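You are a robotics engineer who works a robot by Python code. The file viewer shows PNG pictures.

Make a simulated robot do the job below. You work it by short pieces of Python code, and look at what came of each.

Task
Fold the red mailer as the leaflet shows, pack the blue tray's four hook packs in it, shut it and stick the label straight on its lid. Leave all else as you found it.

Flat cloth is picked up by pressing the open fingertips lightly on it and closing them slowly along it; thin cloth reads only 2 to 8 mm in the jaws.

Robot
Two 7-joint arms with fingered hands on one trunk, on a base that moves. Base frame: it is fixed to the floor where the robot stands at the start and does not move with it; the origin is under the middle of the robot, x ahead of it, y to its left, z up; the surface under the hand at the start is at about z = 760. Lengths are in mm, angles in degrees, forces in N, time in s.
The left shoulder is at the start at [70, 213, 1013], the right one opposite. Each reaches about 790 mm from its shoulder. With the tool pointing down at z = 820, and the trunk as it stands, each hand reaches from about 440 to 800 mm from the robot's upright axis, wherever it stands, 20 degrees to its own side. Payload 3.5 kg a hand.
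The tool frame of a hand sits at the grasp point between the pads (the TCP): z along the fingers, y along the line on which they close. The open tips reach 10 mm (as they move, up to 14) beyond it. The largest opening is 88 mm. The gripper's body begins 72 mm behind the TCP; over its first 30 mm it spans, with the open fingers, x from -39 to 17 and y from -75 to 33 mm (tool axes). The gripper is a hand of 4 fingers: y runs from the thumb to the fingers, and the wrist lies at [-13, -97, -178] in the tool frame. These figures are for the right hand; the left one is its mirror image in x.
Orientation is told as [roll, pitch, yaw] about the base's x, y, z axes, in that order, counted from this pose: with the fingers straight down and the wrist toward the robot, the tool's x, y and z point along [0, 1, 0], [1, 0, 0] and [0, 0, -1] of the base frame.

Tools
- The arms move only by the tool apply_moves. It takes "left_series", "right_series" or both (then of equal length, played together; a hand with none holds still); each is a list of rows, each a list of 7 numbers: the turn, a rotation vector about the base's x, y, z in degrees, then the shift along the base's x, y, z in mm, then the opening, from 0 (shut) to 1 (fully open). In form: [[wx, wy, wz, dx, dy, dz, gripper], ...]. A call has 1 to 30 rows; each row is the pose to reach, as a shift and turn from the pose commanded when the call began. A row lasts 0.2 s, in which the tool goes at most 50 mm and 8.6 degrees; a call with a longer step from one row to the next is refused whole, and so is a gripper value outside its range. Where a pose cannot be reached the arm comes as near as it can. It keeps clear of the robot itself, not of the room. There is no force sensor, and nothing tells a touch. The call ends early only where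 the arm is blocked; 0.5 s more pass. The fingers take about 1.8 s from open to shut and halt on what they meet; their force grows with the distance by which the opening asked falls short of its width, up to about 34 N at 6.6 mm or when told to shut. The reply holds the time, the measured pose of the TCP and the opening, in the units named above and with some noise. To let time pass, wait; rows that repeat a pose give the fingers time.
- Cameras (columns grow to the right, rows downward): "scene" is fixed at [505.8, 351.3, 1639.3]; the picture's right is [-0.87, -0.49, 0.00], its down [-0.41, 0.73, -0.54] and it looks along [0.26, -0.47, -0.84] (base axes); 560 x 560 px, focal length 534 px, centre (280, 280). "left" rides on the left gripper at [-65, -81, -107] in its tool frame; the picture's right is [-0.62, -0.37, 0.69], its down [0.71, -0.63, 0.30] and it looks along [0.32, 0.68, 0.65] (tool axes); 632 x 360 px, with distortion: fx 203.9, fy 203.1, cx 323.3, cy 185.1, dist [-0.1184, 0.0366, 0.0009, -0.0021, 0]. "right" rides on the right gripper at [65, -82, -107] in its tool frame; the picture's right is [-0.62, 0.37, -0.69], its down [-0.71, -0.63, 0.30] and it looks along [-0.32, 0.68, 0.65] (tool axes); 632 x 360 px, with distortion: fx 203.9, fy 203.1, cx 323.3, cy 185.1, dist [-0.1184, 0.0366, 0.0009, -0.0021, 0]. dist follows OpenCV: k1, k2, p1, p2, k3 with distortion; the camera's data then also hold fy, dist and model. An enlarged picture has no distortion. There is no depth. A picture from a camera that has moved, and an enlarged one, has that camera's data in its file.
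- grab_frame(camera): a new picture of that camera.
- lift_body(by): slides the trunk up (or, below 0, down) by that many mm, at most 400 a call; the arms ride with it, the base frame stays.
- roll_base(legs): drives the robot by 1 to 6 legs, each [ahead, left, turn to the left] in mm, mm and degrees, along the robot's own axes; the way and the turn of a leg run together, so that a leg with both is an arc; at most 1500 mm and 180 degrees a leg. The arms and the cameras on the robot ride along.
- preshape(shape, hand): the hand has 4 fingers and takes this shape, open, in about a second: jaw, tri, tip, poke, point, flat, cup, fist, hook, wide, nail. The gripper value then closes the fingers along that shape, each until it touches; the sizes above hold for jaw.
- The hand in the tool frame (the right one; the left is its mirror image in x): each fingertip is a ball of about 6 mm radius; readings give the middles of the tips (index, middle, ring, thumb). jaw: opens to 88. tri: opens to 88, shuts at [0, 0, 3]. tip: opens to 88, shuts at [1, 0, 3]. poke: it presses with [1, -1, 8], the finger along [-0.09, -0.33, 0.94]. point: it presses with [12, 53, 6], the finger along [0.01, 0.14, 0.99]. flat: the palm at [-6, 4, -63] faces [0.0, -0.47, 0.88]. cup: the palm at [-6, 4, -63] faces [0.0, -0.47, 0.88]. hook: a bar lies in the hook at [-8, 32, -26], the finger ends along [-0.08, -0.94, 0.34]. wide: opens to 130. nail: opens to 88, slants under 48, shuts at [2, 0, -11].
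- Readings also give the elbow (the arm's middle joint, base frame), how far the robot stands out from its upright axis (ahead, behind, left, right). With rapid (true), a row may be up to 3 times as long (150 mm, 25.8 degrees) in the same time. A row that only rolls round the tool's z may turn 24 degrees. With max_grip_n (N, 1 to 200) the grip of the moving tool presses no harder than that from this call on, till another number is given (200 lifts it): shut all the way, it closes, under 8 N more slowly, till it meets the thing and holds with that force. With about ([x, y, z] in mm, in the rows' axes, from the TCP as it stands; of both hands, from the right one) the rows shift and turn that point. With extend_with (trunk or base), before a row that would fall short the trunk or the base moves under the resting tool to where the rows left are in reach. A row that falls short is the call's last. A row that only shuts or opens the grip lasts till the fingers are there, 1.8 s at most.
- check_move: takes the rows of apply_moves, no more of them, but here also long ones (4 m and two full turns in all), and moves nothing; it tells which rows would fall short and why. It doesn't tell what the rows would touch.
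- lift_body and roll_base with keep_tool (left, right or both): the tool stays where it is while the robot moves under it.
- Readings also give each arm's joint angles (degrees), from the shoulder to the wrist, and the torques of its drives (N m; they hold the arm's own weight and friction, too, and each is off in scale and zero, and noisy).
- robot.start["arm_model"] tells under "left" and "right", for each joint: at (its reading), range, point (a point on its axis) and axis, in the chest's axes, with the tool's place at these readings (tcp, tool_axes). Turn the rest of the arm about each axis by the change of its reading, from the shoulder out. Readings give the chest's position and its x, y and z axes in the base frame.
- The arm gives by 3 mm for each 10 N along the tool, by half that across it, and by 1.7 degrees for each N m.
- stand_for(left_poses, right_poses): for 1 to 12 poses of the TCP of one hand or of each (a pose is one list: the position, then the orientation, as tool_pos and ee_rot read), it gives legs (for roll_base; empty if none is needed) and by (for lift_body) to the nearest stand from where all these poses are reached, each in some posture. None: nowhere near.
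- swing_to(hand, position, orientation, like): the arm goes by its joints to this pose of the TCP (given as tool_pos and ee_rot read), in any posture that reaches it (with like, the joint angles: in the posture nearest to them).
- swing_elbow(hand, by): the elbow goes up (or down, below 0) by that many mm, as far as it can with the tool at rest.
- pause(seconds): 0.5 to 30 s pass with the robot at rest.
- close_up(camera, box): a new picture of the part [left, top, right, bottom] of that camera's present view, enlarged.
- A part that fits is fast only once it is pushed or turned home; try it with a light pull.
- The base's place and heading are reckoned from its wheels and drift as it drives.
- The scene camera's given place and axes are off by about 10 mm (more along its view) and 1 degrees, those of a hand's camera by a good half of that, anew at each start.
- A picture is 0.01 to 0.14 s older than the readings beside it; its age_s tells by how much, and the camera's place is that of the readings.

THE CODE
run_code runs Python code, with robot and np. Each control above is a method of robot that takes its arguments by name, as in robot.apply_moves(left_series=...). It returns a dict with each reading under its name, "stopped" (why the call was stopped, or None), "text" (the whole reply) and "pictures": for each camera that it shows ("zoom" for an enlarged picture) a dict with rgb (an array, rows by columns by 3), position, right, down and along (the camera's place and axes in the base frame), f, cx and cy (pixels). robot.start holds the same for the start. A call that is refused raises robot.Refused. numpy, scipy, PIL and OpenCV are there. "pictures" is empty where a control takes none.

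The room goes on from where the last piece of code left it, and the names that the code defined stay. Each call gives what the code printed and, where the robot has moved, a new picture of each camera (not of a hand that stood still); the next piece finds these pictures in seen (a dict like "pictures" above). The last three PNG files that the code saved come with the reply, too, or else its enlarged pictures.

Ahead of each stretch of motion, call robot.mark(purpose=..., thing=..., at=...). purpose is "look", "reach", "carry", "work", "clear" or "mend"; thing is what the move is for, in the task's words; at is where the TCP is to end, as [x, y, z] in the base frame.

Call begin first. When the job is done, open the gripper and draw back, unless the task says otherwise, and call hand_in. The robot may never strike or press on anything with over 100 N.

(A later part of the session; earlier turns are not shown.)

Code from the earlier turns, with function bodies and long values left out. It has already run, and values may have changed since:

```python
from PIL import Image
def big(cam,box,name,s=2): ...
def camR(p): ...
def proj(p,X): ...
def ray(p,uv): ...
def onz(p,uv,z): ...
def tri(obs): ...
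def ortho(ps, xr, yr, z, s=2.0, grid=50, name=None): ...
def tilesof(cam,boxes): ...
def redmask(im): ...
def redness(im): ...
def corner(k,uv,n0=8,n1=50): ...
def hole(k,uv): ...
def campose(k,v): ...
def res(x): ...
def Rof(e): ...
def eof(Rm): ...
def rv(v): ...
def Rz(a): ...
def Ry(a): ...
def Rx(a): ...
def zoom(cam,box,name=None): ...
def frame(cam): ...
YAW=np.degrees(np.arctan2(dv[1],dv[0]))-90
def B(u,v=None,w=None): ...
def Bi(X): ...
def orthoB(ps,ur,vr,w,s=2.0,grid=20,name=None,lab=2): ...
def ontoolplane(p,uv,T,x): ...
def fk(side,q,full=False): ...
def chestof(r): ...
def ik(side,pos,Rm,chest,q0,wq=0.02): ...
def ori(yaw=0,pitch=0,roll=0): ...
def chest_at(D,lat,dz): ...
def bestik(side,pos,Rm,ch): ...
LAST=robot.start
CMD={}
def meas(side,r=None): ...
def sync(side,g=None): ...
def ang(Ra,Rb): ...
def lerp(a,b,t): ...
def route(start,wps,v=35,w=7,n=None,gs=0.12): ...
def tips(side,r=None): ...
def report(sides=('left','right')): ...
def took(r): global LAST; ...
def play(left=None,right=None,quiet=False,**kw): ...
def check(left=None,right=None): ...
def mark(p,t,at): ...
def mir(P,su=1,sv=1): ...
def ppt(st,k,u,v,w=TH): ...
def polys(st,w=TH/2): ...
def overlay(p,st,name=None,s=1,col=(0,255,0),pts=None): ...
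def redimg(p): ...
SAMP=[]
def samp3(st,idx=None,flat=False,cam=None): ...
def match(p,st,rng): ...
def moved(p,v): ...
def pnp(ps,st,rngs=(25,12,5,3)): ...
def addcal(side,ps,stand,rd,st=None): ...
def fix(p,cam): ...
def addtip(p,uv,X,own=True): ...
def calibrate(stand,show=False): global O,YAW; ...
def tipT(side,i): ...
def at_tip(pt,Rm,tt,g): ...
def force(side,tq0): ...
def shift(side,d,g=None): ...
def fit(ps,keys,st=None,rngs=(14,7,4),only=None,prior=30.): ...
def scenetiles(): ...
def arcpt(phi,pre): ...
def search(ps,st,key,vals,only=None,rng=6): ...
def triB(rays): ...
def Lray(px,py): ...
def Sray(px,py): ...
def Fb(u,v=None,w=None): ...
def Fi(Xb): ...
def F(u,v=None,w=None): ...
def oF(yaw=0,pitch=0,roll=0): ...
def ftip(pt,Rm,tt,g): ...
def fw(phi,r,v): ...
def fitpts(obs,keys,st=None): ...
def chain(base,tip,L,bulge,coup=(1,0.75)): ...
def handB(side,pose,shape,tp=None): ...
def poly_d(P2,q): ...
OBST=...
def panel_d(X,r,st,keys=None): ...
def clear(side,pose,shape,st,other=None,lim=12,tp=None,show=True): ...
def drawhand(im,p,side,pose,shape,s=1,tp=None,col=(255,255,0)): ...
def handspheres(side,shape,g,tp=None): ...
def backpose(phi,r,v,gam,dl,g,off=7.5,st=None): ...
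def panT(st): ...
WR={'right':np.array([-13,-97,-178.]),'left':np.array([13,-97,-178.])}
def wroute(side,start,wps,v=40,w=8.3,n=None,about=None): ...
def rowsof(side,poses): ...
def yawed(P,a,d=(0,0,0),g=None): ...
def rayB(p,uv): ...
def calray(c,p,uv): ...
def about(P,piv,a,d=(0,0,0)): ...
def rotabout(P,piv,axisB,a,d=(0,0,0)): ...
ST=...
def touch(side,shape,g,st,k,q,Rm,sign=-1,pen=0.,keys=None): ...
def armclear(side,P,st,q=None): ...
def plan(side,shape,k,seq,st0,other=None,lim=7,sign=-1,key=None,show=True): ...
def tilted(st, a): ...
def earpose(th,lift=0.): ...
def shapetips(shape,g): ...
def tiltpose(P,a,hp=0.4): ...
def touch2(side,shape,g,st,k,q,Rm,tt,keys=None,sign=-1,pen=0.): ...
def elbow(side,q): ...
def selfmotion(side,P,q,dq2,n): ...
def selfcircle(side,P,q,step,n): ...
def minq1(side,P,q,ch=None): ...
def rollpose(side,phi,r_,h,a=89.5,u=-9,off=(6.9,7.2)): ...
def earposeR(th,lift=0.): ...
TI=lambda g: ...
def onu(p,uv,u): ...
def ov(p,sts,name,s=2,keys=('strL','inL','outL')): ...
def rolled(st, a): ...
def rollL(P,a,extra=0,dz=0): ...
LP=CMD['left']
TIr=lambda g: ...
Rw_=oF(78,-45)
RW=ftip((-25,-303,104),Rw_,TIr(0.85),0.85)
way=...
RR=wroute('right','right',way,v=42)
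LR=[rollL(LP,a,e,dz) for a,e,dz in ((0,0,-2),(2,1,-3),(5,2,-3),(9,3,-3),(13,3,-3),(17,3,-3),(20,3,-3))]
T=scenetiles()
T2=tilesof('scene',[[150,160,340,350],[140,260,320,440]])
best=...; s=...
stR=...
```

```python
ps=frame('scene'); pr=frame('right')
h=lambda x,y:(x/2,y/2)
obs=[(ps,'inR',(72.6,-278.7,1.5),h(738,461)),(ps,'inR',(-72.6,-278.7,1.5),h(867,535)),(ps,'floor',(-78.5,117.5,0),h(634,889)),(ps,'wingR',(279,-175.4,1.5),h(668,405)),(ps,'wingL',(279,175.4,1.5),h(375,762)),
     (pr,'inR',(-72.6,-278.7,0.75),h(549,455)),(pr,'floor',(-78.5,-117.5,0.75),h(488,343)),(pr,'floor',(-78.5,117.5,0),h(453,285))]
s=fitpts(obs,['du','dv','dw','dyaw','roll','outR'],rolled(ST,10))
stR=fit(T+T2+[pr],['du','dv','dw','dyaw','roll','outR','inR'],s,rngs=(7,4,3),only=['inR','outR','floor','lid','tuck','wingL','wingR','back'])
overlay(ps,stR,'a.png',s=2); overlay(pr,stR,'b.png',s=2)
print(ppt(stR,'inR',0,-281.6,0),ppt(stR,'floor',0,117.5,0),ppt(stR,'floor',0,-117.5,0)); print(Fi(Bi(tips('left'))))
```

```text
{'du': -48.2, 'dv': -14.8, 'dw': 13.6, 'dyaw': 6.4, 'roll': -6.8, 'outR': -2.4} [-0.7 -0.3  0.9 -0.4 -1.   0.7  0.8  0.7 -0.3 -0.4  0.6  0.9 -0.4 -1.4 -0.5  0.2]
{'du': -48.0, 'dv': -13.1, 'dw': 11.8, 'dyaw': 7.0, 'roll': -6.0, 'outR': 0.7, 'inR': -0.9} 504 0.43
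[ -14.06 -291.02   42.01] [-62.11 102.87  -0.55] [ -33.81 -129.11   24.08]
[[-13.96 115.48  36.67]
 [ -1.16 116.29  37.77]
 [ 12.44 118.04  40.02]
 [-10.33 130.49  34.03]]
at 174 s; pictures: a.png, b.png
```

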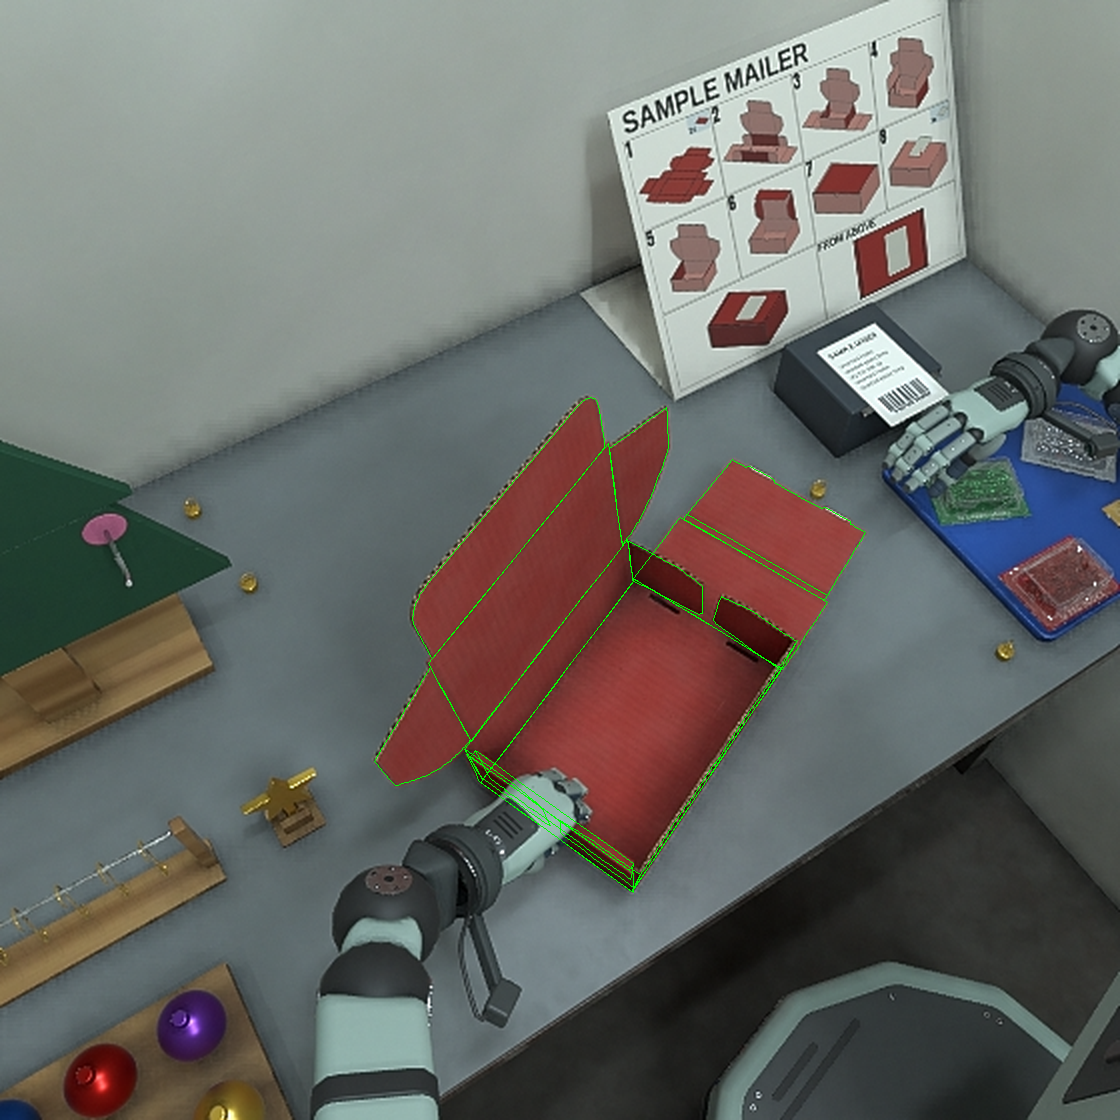

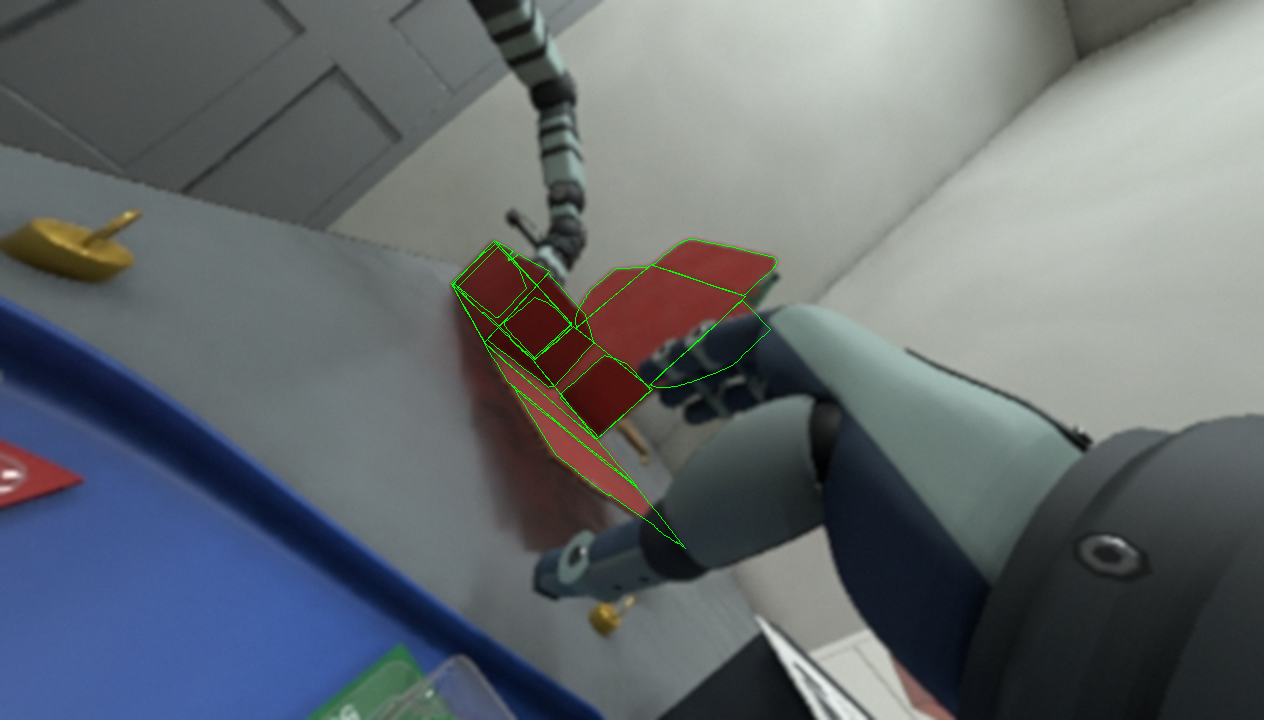

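```python
C=CMD['left']; clear('left',C,'jaw',stR,lim=10,tp=LAST['left_fingertips'])
pivB=ppt(stR,'floor',-9,118.25,0); pivB[2]=0; piv=B(pivB)
def nxt(t):
    a=13*t; axis=Rz(stR['dyaw'])@np.array([-1.,0,0])
    P=rotabout(C,piv,axis,a); return about(P,piv,-8*t,(0,25*t,0))
LR2=[nxt(t) for t in (0.15,0.4,0.65,0.85,1.0)]
mark('work','roll the red mailer up further by its left wall',LR2[-1][0])
play(left=LR2)
ps=frame('scene'); pr=frame('right'); T=scenetiles(); T2=tilesof('scene',[[150,160,340,350],[140,260,320,440]])
Image.fromarray(ps['rgb']).resize((1120,1120),Image.LANCZOS).save('a.png'); Image.fromarray(pr['rgb']).resize((1264,720),Image.LANCZOS).save('b.png')
```

```text
left eFL:tip0 -3,prox0 -1,mid0 0,tip1 0 | eBL:tip2 -2,tip1 3,mid2 4,prox2 5 | outL:prox0 -2,tip0 -0,tip3 0,tip1 1 | strL:prox0 -5,prox2 -1,prox1 1 | inL:tip0 -7,prox0 -7,tip1 -6,tip2 -6
left jaw box [-71.5 136.5  33.2] err [-1.1 -3.4  4.4] rot [-0.3  0.1 -0.2] w 10.5 q [  91.   46.   52.   80.   -9.  -60. -114.]
   tips tool [[-4.4, 10.3, 2.8], [9.7, 9.5, 0.7], [22.3, 8.5, -1.8], [-0.8, -4.7, 0.1]] box [[-77.5, 127.2, 36.4], [-63.4, 126.7, 38.2], [-50.6, 127.0, 40.1], [-71.6, 140.4, 30.6]]
   tq [8.47, 0.63, 4.97, -0.45, -0.63, -0.05, 0.07]
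at 176 s; pictures: scene, left, a.png, b.png
```

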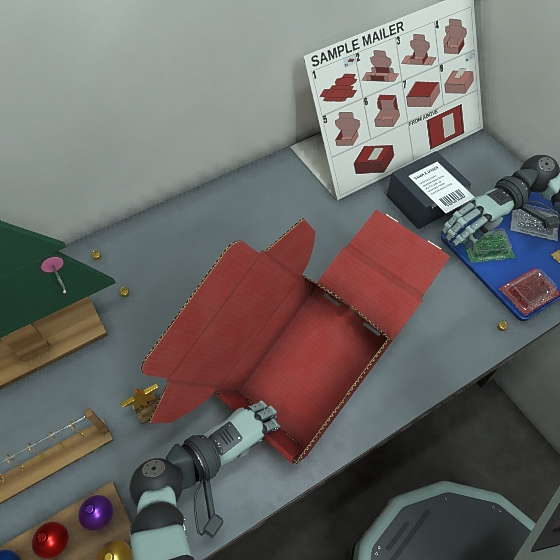

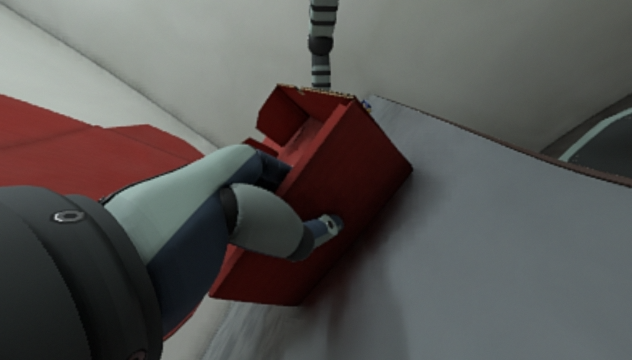

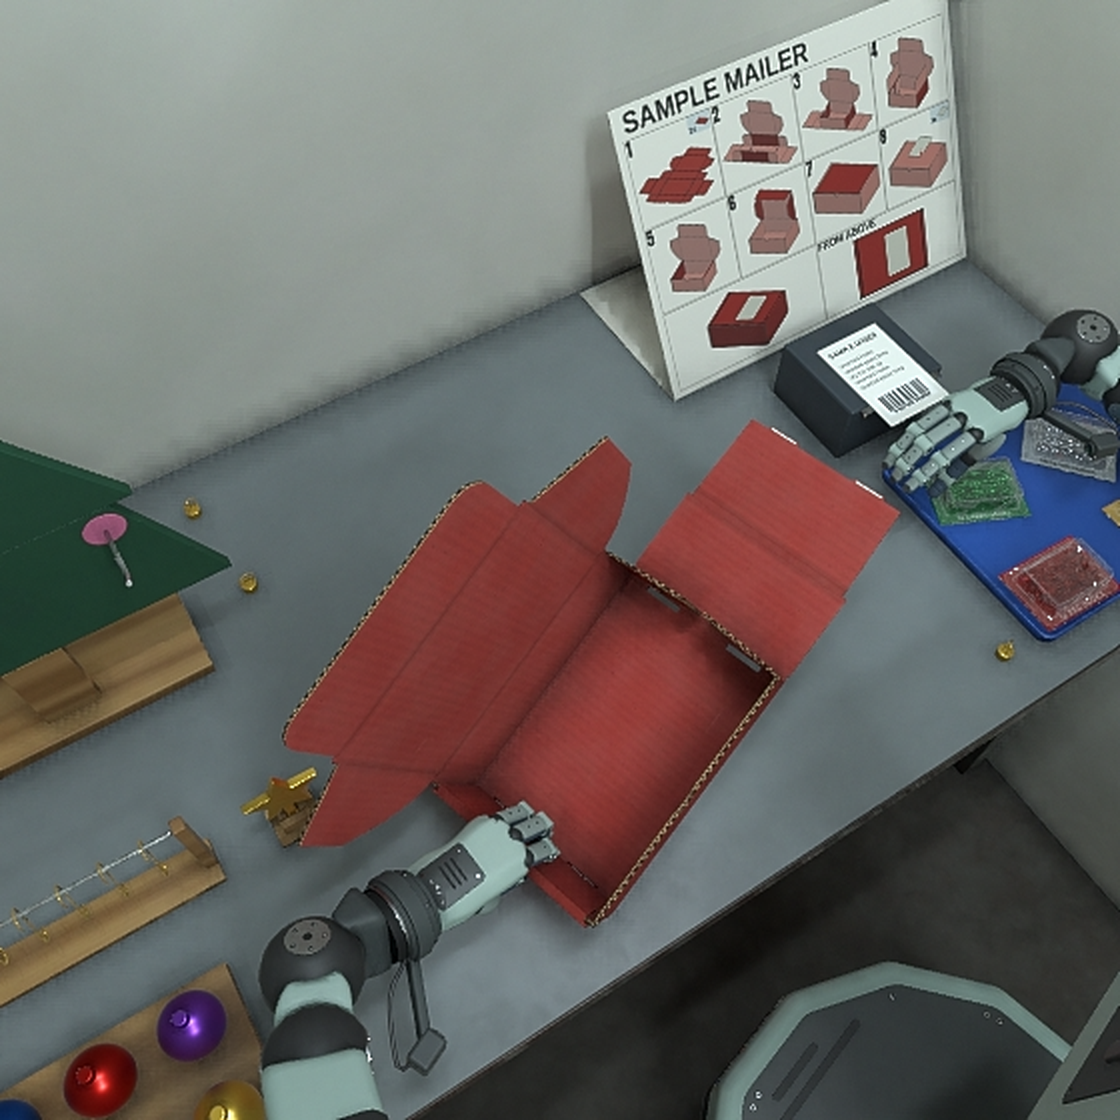

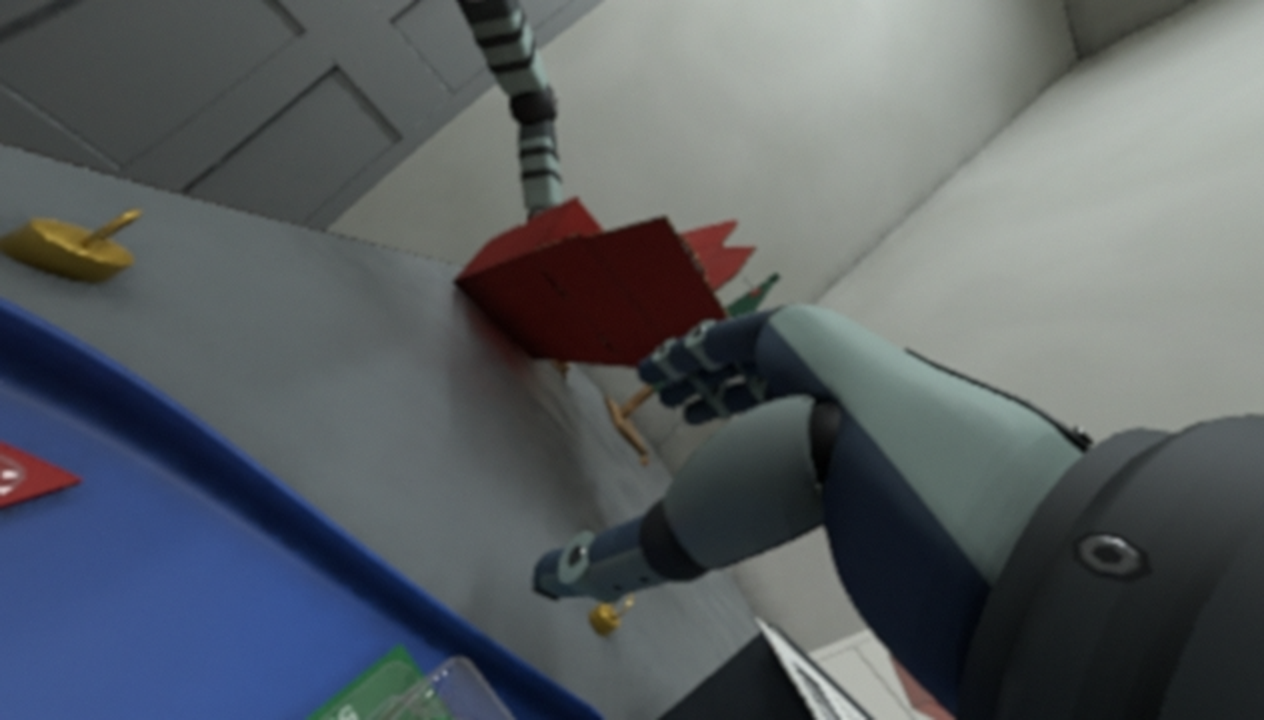

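```python
obs=[(ps,'inR',(72.6,-278.7,1.5),h(754,420)),(ps,'inR',(-72.6,-278.7,1.5),h(897,512)),(ps,'floor',(-78.5,117.5,0),h(590,926)),(ps,'wingR',(279,-175.4,1.5),h(606,438)),(ps,'wingL',(279,175.4,1.5),h(302,845)),
     (pr,'inR',(-72.6,-278.7,0.75),h(666,218)),(pr,'floor',(-78.5,117.5,0),h(455,281))]
s=fitpts(obs,['du','dv','dw','dyaw','roll','outR'],dict(rolled(ST,22),dv=20))
T3=tilesof('scene',[[130,210,330,410],[290,190,470,370]])
stR=fit(T+T3+[pr],['du','dv','dw','dyaw','roll','outR','inR','back'],s,rngs=(7,4,3),only=['inR','outR','floor','lid','tuck','wingL','wingR','back'])
overlay(ps,stR,'a.png',s=2)
print(ppt(stR,'inR',0,-281.6,0),ppt(stR,'floor',0,117.5,0),ppt(stR,'wingL',279,175,0),ppt(stR,'wingL',224,175,0))
clear('left',CMD['left'],'jaw',stR,lim=8,tp=LAST['left_fingertips']);
```

```text
{'du': -56.2, 'dv': 19.8, 'dw': 49.9, 'dyaw': 1.4, 'roll': -24.4, 'outR': 3.9} [-3.2  1.2 -0.8  2.5  6.9 -3.9  1.4 -0.1 -4.6 -0.4 -0.6 -0.9  0.2  0.1]
{'du': -58.7, 'dv': 18.5, 'dw': 51.5, 'dyaw': 1.9, 'roll': -24.8, 'outR': 3.7, 'inR': -4.6, 'back': 85.9} 461 0.43
[ -50.49 -234.89  173.59] [-62.22 125.13   2.17] [ 25.79 264.56 160.22] [ 22.85 241.41 110.42]
    left eFL:tip0 -3,mid0 2,tip1 2,prox0 2 | eBL:tip2 -1,tip1 1,mid2 7 | outL:tip3 -0,tip0 -0,tip1 1,tip2 2 | strL:prox0 -4,prox2 3,prox1 6 | inL:tip0 -7,tip1 -5,tip2 -4,prox0 -4
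at 176 s; pictures: a.png
```

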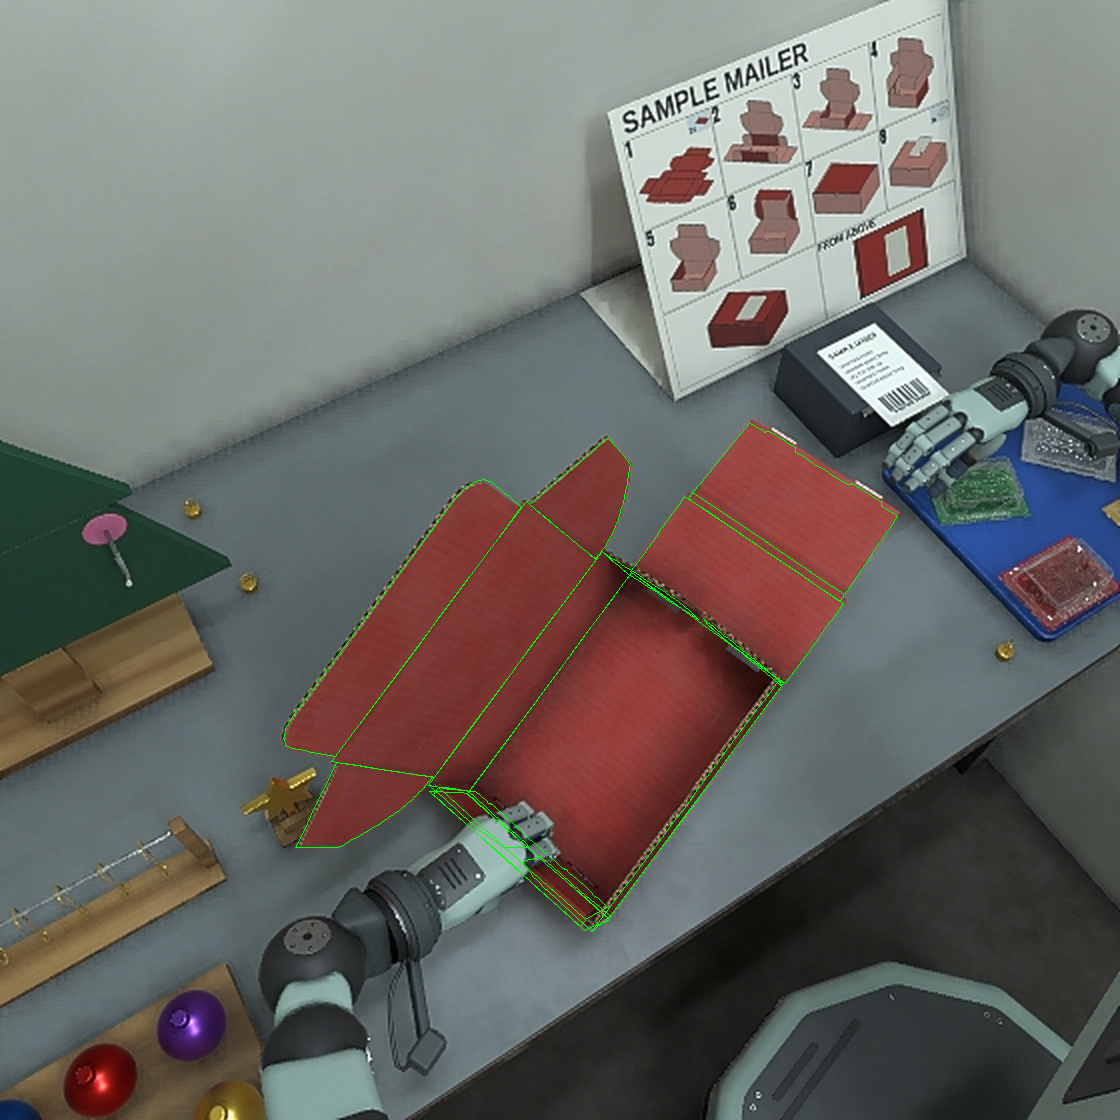

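```python
Rr,tr=panT(stR)['floor']; tp=(Bi(tips('left'))-tr)@Rr; print('tips in box',tp.round(1))
edge=ppt(stR,'floor',0,118.25,0)
ST.update(dyaw=stR['dyaw'],du=edge[0]+118.25*np.sin(np.radians(stR['dyaw'])),dv=edge[1]-118.25*np.cos(np.radians(stR['dyaw'])),back=86.)
print(ST['du'],ST['dv'])
C=CMD['left']; pm,Rm_=meas('left'); print('hand in flat frame',eof(Rz(-YAW-ST['dyaw'])@C[1]),Fi(Bi(pm)))
Rj=oF(90,-42)
preR=[(-212,100),(-172,122),(-135,130),(-100,122),(-76,104)]
PRER=[ftip((-12,v,w),Rj,TIr(0.8),0.8) for v,w in preR]
RU=ftip((-18,-214,98),oF(86,-43),TIr(0.8),0.8)
RR=wroute('right','right',[RU],v=30)
for P in RR: clear('right',P,'jaw',stR,lim=25)
for a in (24,20,16,12):
    clear('right',RU,'jaw',rolled(ST,a),lim=10)
# left: rigid roll back, plus turning the hand on the wall
Rrel=Rr.T@(Rz(-YAW)@C[1]); ctr=(tp[:3].mean(0)+tp[3])/2; ctool=(np.array(LAST['left_fingertips'])[:3].mean(0)+np.array(LAST['left_fingertips'])[3])/2
print(ctr,eof(Rrel))
def leftpose(a,rel,dz=-3):
    s=rolled(ST,a); R_,t=panT(s)['floor']; Rh=Rz(YAW)@R_@Rx(rel)@Rrel
    return (B(R_@ctr+t)+np.array([0,0,dz])-Rh@ctool,Rh,0.0)
print(Fi(Bi(C[0])),Fi(Bi(leftpose(24.8,0)[0])))
for a,rel in ((24.8,0),(16,8),(8,16),(0,22),(0,26)):
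    P=leftpose(a,rel); print(a,rel,Fi(Bi(P[0])).round(1),eof(Rz(-YAW-ST['dyaw'])@P[1]).round(),end=''); clear('left',(P[0]+np.array([0,0,3.]),P[1],0.05),'jaw',rolled(ST,a),lim=5)
```

```text
tips in box [[-15.2 105.4  32.2]
 [ -1.1 103.9  33.4]
 [ 11.6 102.9  35.1]
 [ -8.9 119.7  32.3]]
-58.391854463379005 7.623924018318917
hand in flat frame [   2.22  -33.01 -101.96] [ -8.9  129.21  33.25]
    right 
    right 
    right 
    right 
    right 
    right 
    right inR:prox1 -9,mid1 -6,prox2 -4,prox0 -2
    right inR:tip0 -5,tip1 -5,tip2 -3,mid0 1
    right 
[ -5.22 111.88  32.92] [  -2.82   -8.62 -100.12]
[ -7.73 132.6   28.81] [ -8.91 129.18  28.41]
24.8 0 [ -8.9 129.2  28.4] [   2.  -33. -102.]    left eFL:tip0 -0,tip3 1,tip1 4,mid0 4 | eBL:tip2 5 | outL:tip3 -2,tip0 3 | strL:prox0 1 | inL:tip0 -4,tip1 -1,mid0 0,tip2 1
16 8 [ -8.9 124.3  30.1] [  -1.  -16. -100.]    left eFL:tip0 -0,tip3 2,tip1 3 | eBL:tip2 4 | outL:tip3 -1,tip0 2,tip1 5 | inL:tip0 -4,tip1 -2,tip2 1,mid0 2
8 16 [ -8.9 119.6  31.1] [  -4.   -1. -100.]    left eFL:tip0 -1,tip3 2,tip1 3 | eBL:tip2 4,tip1 5 | outL:tip3 -1,tmeta 2,tip0 2,tip1 4 | strL:tmeta 2 | inL:tip0 -5,tip1 -2,tip2 0,mid0 3
0 22 [ -8.9 114.7  31.3] [  -7.   13. -100.]    left eFL:tip0 -1,tip3 2,tip1 2 | eBL:tip2 4,tip1 4 | outL:tmeta -1,tip3 -1,tip0 2,tprox 4 | strL:tmeta -1 | inL:tip0 -5,tip1 -3,tip2 0,tmeta 4
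0 26 [ -8.9 114.6  31.4] [  -7.   17. -100.]    left eFL:tip0 -1,tip1 2,tip3 2 | eBL:tip2 4,tip1 4 | outL:tmeta -3,tip3 -1,tprox 1,tip0 2 | strL:tmeta -3,tprox 5 | inL:tip0 -5,tip1 -3,tip2 -0,tmeta 1
at 176 s; pictures: none, as the robot has not moved
```

```python
LB=[leftpose(a,rel) for a,rel in ((22.5,2),(19,5),(15,8),(11,11),(7,15),(3.5,18),(1,21),(0,24))]
r=check(left=[C]*len(RR)+LB,right=RR)
mark('work','raise the right side wall by laying the box back on the right fingers',RU[0])
play(left=[C]*(len(RR)-1)+LB,right=RR)
ps=frame('scene'); pr=frame('right'); T=scenetiles(); T2=tilesof('scene',[[170,170,350,350],[160,260,340,440]])
overlay(ps,dict(ST,outR=50),'a.png',s=2); overlay(pr,dict(ST,outR=50),'b.png',s=2)
```

```text
every row is in reach
left fingertips at the last pose, as now bent (base frame): [[649.0, 129.0, 791.0], [663.0, 126.0, 792.0], [676.0, 122.0, 793.0], [658.0, 142.0, 798.0]]
right fingertips at the last pose, as now bent (base frame): [[581.0, -182.0, 863.0], [595.0, -186.0, 863.0], [608.0, -190.0, 866.0], [570.0, -245.0, 804.0]]
left jaw box [-71.3 119.9  35.7] err [-0.3 -2.   4.4] rot [-0.7 -0.1  0.1] w 8.9 q [ 116.   19.   37.   89.   25.  -40. -105.]
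   tips tool [[-7.5, 8.8, 2.0], [8.8, 8.0, 0.0], [22.8, 6.2, -3.3], [-0.7, -8.7, 2.1]] box [[-80.1, 112.8, 32.5], [-63.8, 111.2, 32.7], [-49.5, 110.5, 34.7], [-71.0, 128.9, 36.0]]
   tq [9.22, -0.91, 3.03, -1.47, 0.1, 0.03, 0.01]
right jaw box [ -70.5 -240.    72.2] err [ 0.  -1.5 -0.4] rot [ 0.1  0.1 -0. ] w 71.5 q [ 86.  57.  49.  70. -46. -70. -84.]
   tips tool [[4.6, 40.9, 3.8], [-8.3, 41.6, 4.6], [-23.3, 42.5, -0.4], [-0.4, -42.8, 2.7]] box [[-73.9, -207.4, 97.4], [-60.9, -206.8, 97.3], [-46.0, -210.1, 101.5], [-71.3, -269.4, 41.0]]
   tq [11.96, -0.24, 5.91, -0.87, -1.1, 0.03, 0.15]
at 179 s; pictures: scene, right, left, a.png, b.png
```

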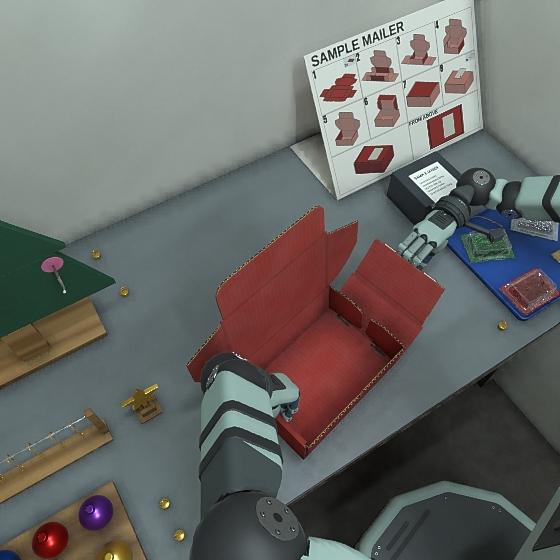

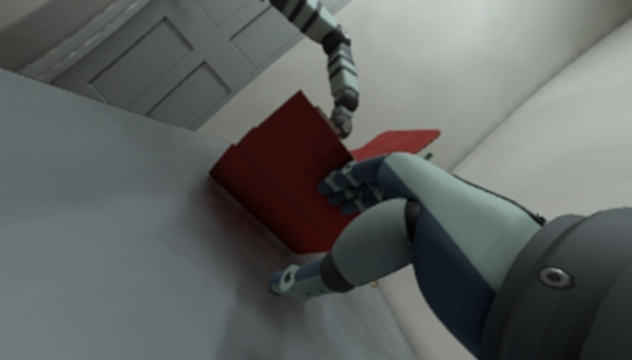

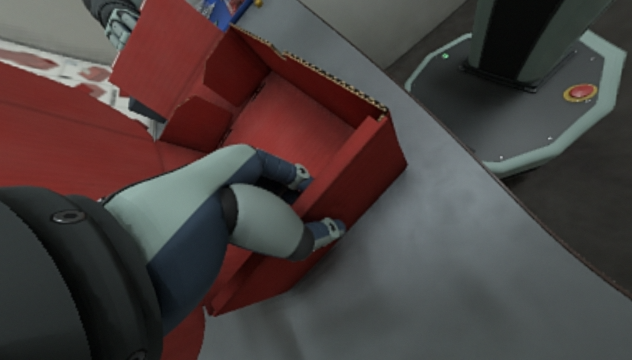

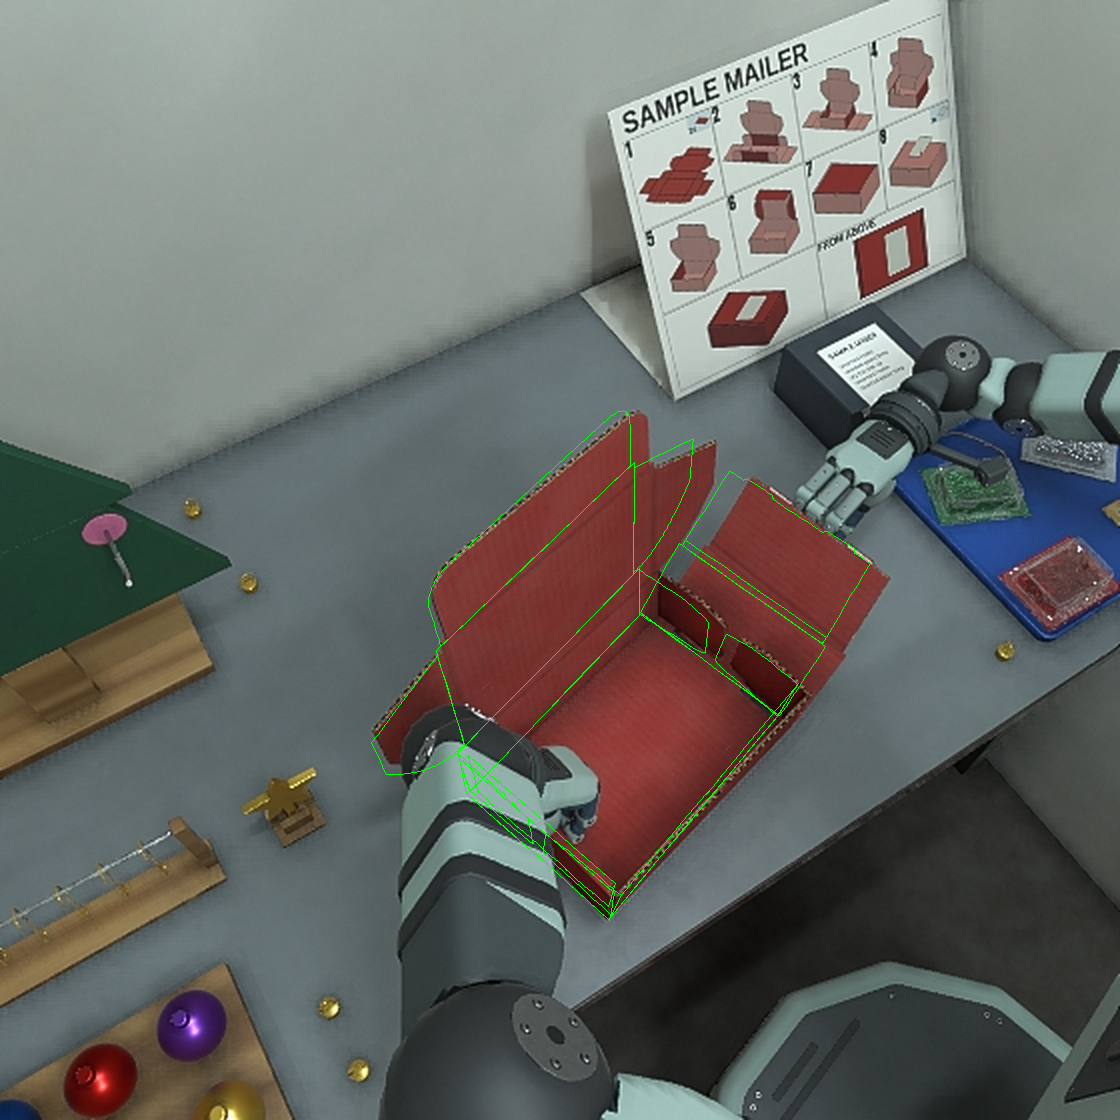

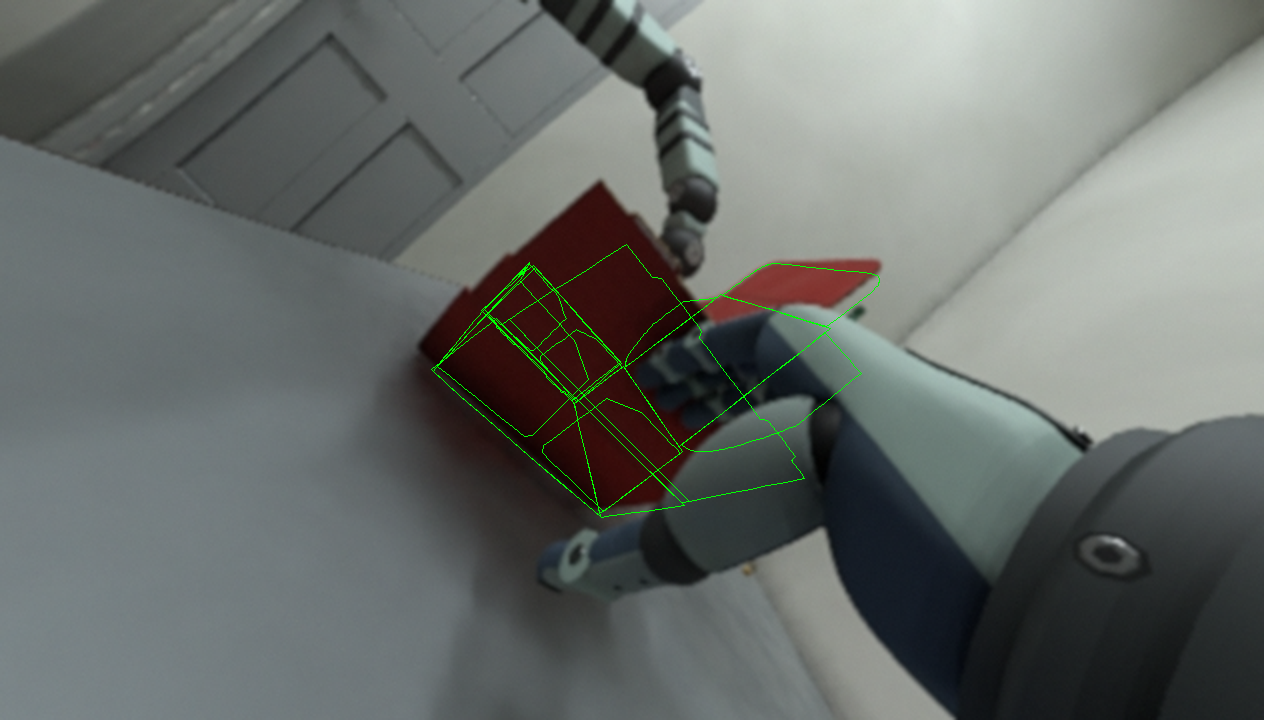

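```python
obs=[(ps,'inR',(72.6,-278.7,1.5),h(750,480)),(ps,'inR',(-72.6,-278.7,1.5),h(888,577)),(ps,'floor',(-78.5,117.5,0),h(609,914)),(ps,'wingR',(279,-175.4,1.5),h(716,442)),(ps,'front',(-156.6,-114.5,0.75),h(808,694)),
     (pr,'inR',(-72.6,-278.7,0.75),h(601,181)),(pr,'floor',(-78.5,-117.5,0),h(419,350)),(pr,'outR',(-79.7,-196.3,0),h(508,254))]
s=fitpts(obs,['du','dv','dw','dyaw','roll','outR','inR'],dict(ST,outR=45,inR=10))
T3=tilesof('scene',[[170,190,370,390],[290,200,470,380]])
stR=fit(T+T3+[pr],['du','dv','dw','dyaw','roll','outR','inR','back'],s,rngs=(7,4,3),only=['inR','outR','floor','lid','tuck','wingL','wingR','back'])
overlay(ps,stR,'a.png',s=2); overlay(pr,stR,'b.png',s=2)
print(ppt(stR,'floor',0,117.5,0),ppt(stR,'floor',0,-117.5,0))
```

```text
{'du': -63.9, 'dv': -4.5, 'dw': -3.1, 'dyaw': -2.9, 'roll': -5.3, 'outR': 67.8, 'inR': -37.9} [ 1.1 -0.8  0.4  2.7  0.1  0.1 -0.9  0.3  2.3 -0.4  0.5  0.2  0.4 -1.2  0.6  2.2]
{'du': -66.2, 'dv': 3.6, 'dw': 3.5, 'dyaw': -2.0, 'roll': -1.2, 'outR': 58.7, 'inR': -15.9, 'back': 85.7} 596 0.3
[-62.1  121.05   0.92] [ -70.32 -113.75    5.99]
at 179 s; pictures: a.png, b.png
```

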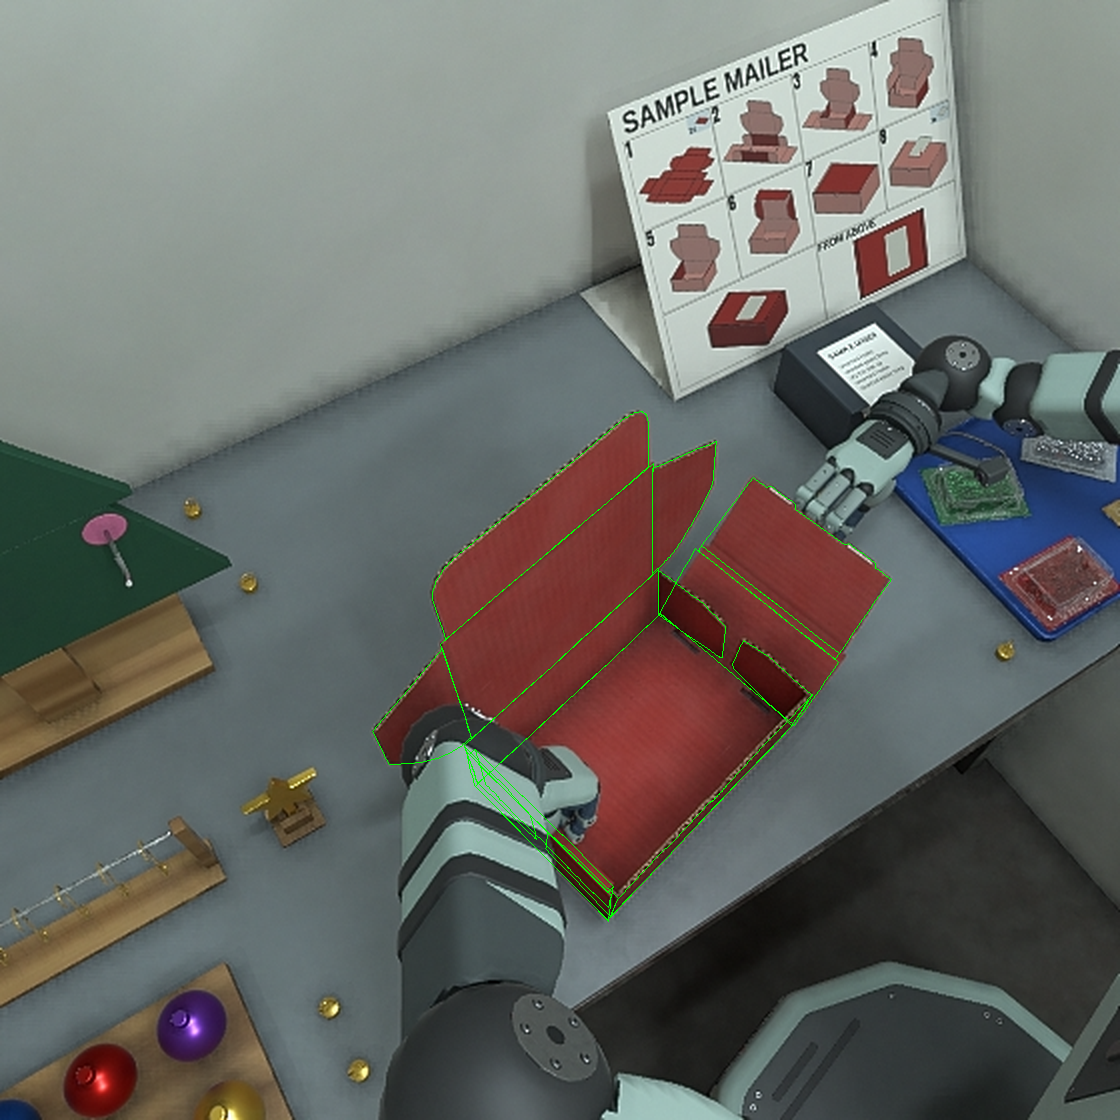

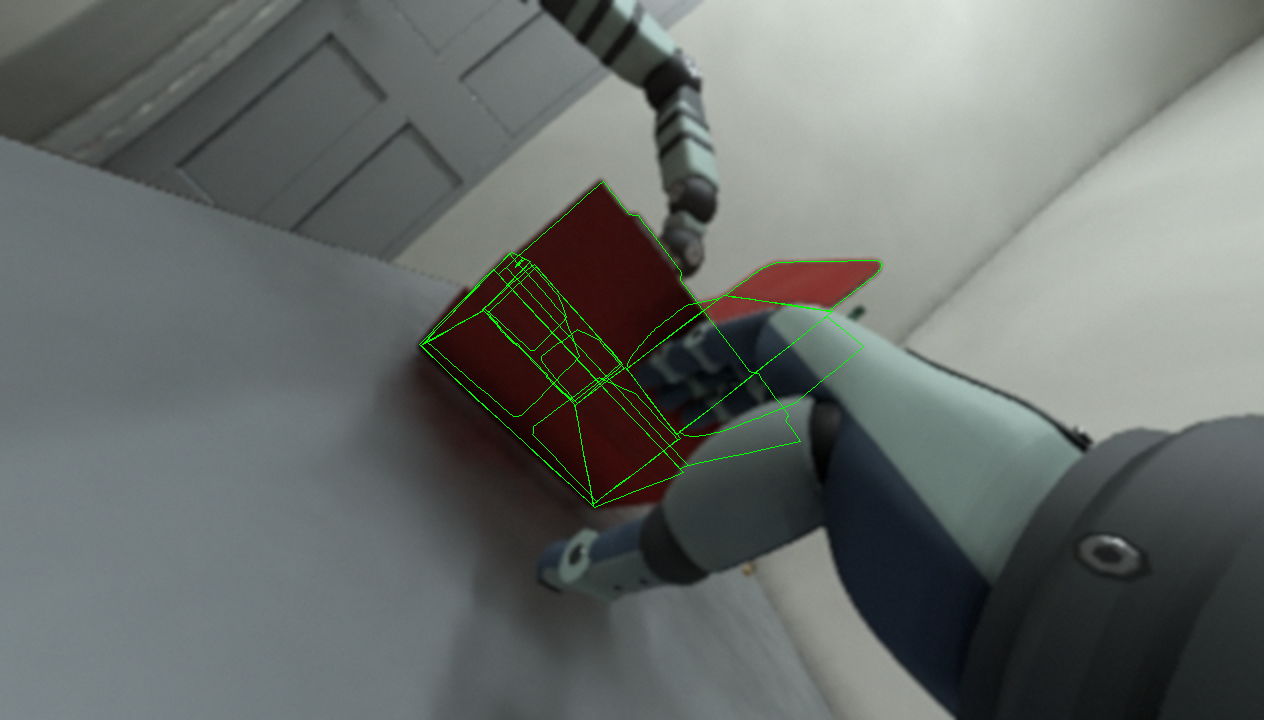

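```python
ST.update(du=stR['du'],dv=stR['dv'],dyaw=stR['dyaw'],back=stR['back'])
clear('right',CMD['right'],'jaw',stR,lim=10)
Rj=oF(90,-42)
preR=[(-192,120),(-162,132),(-130,133),(-100,123),(-76,105)]
PRER=[ftip((-9,v,w),Rj,TIr(0.8),0.8) for v,w in preR]
ROLLR=[rollpose('right',*a)[0] for a in ((90,50,38),(105,52,36),(120,52,34),(135,52,32),(150,52,30),(165,52,29),(180,52,28))]
for P,a in zip(ROLLR,(90,105,120,135,150,165,180)): print(Fi(Bi(P[0])).round(),round(P[2],2),end=''); clear('right',P,'jaw',dict(ST,outR=89.5,strR=a/2,inR=a/2),other=(CMD['left'],'jaw'),lim=8)
R_=route('right',PRER+ROLLR[:3],v=20,w=5,gs=0.08)
r=check(right=R_+ROLLR[3:])
mark('work','roll the right inner panel over the ears',ROLLR[2][0])
play(right=R_)
ps=frame('scene'); pr=frame('right'); s=dict(ST,outR=89,strR=55,inR=55)
overlay(ps,s,'a.png',s=2); overlay(pr,s,'b.png',s=2);  overlay(frame('left'),s,'c.png',s=2)
```

```text
right inR:mid1 4,prox1 5
[ -9. -96.  67.] 0.78    right eFR:tip3 -1 | outR:tip3 -0 | inR:tip0 -1,tip1 -0,tip2 2
[ -9. -94.  59.] 0.72    right eFR:tip3 -1 | outR:tip3 -0 | inR:tip0 -1,tip1 -0,tip2 2
[ -9. -95.  52.] 0.62    right eFR:tip3 -1 | outR:tip3 -1 | inR:tip0 -1,tip1 -0,tip2 2
[ -9. -98.  44.] 0.51    right eFR:tip3 -1 | outR:tip3 -1 | inR:tip0 -1,tip1 -0,tip2 1
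[  -9. -103.   38.] 0.38    right eFR:tip3 -1 | outR:tip3 -1 | inR:tip0 -0,tip1 -0,tip2 1
[  -9. -108.   34.] 0.24    right eFR:tip3 -1 | outR:tip3 -0,tmeta 6 | strR:tmeta 6 | inR:tip0 -0,tip1 -0,tip2 0
[  -9. -114.   31.] 0.09    right eFR:tip3 -1,tip0 7,tprox 8 | eBR:tip2 7 | outR:tip3 -0,tmeta 4,tip0 6,tip1 6 | strR:tmeta 4 | inR:tip0 -0,tip1 -0,tip2 0,tip3 6
every row is in reach
right fingertips at the last pose, as now bent (base frame): [[603.0, -48.0, 789.0], [615.0, -51.0, 789.0], [630.0, -54.0, 793.0], [587.0, -130.0, 794.0]]
right jaw box [-81.1 -91.9  52.9] err [-2.6 -0.5  1.3] rot [-0.2  0.  -0.2] w 60.5 q [111.  37.  25.  97. -27. -34. -95.]
   tips tool [[5.2, 35.2, 4.7], [-8.7, 35.8, 3.5], [-23.4, 31.5, 0.0], [-0.4, -32.2, 2.9]] box [[-85.0, -57.8, 63.5], [-71.2, -58.3, 64.8], [-56.7, -64.2, 66.2], [-81.8, -119.8, 36.8]]
   tq [13.5, -2.08, 4.26, -0.78, -0.78, 0.03, 0.06]
at 182 s; pictures: scene, right, a.png, b.png, c.png
```

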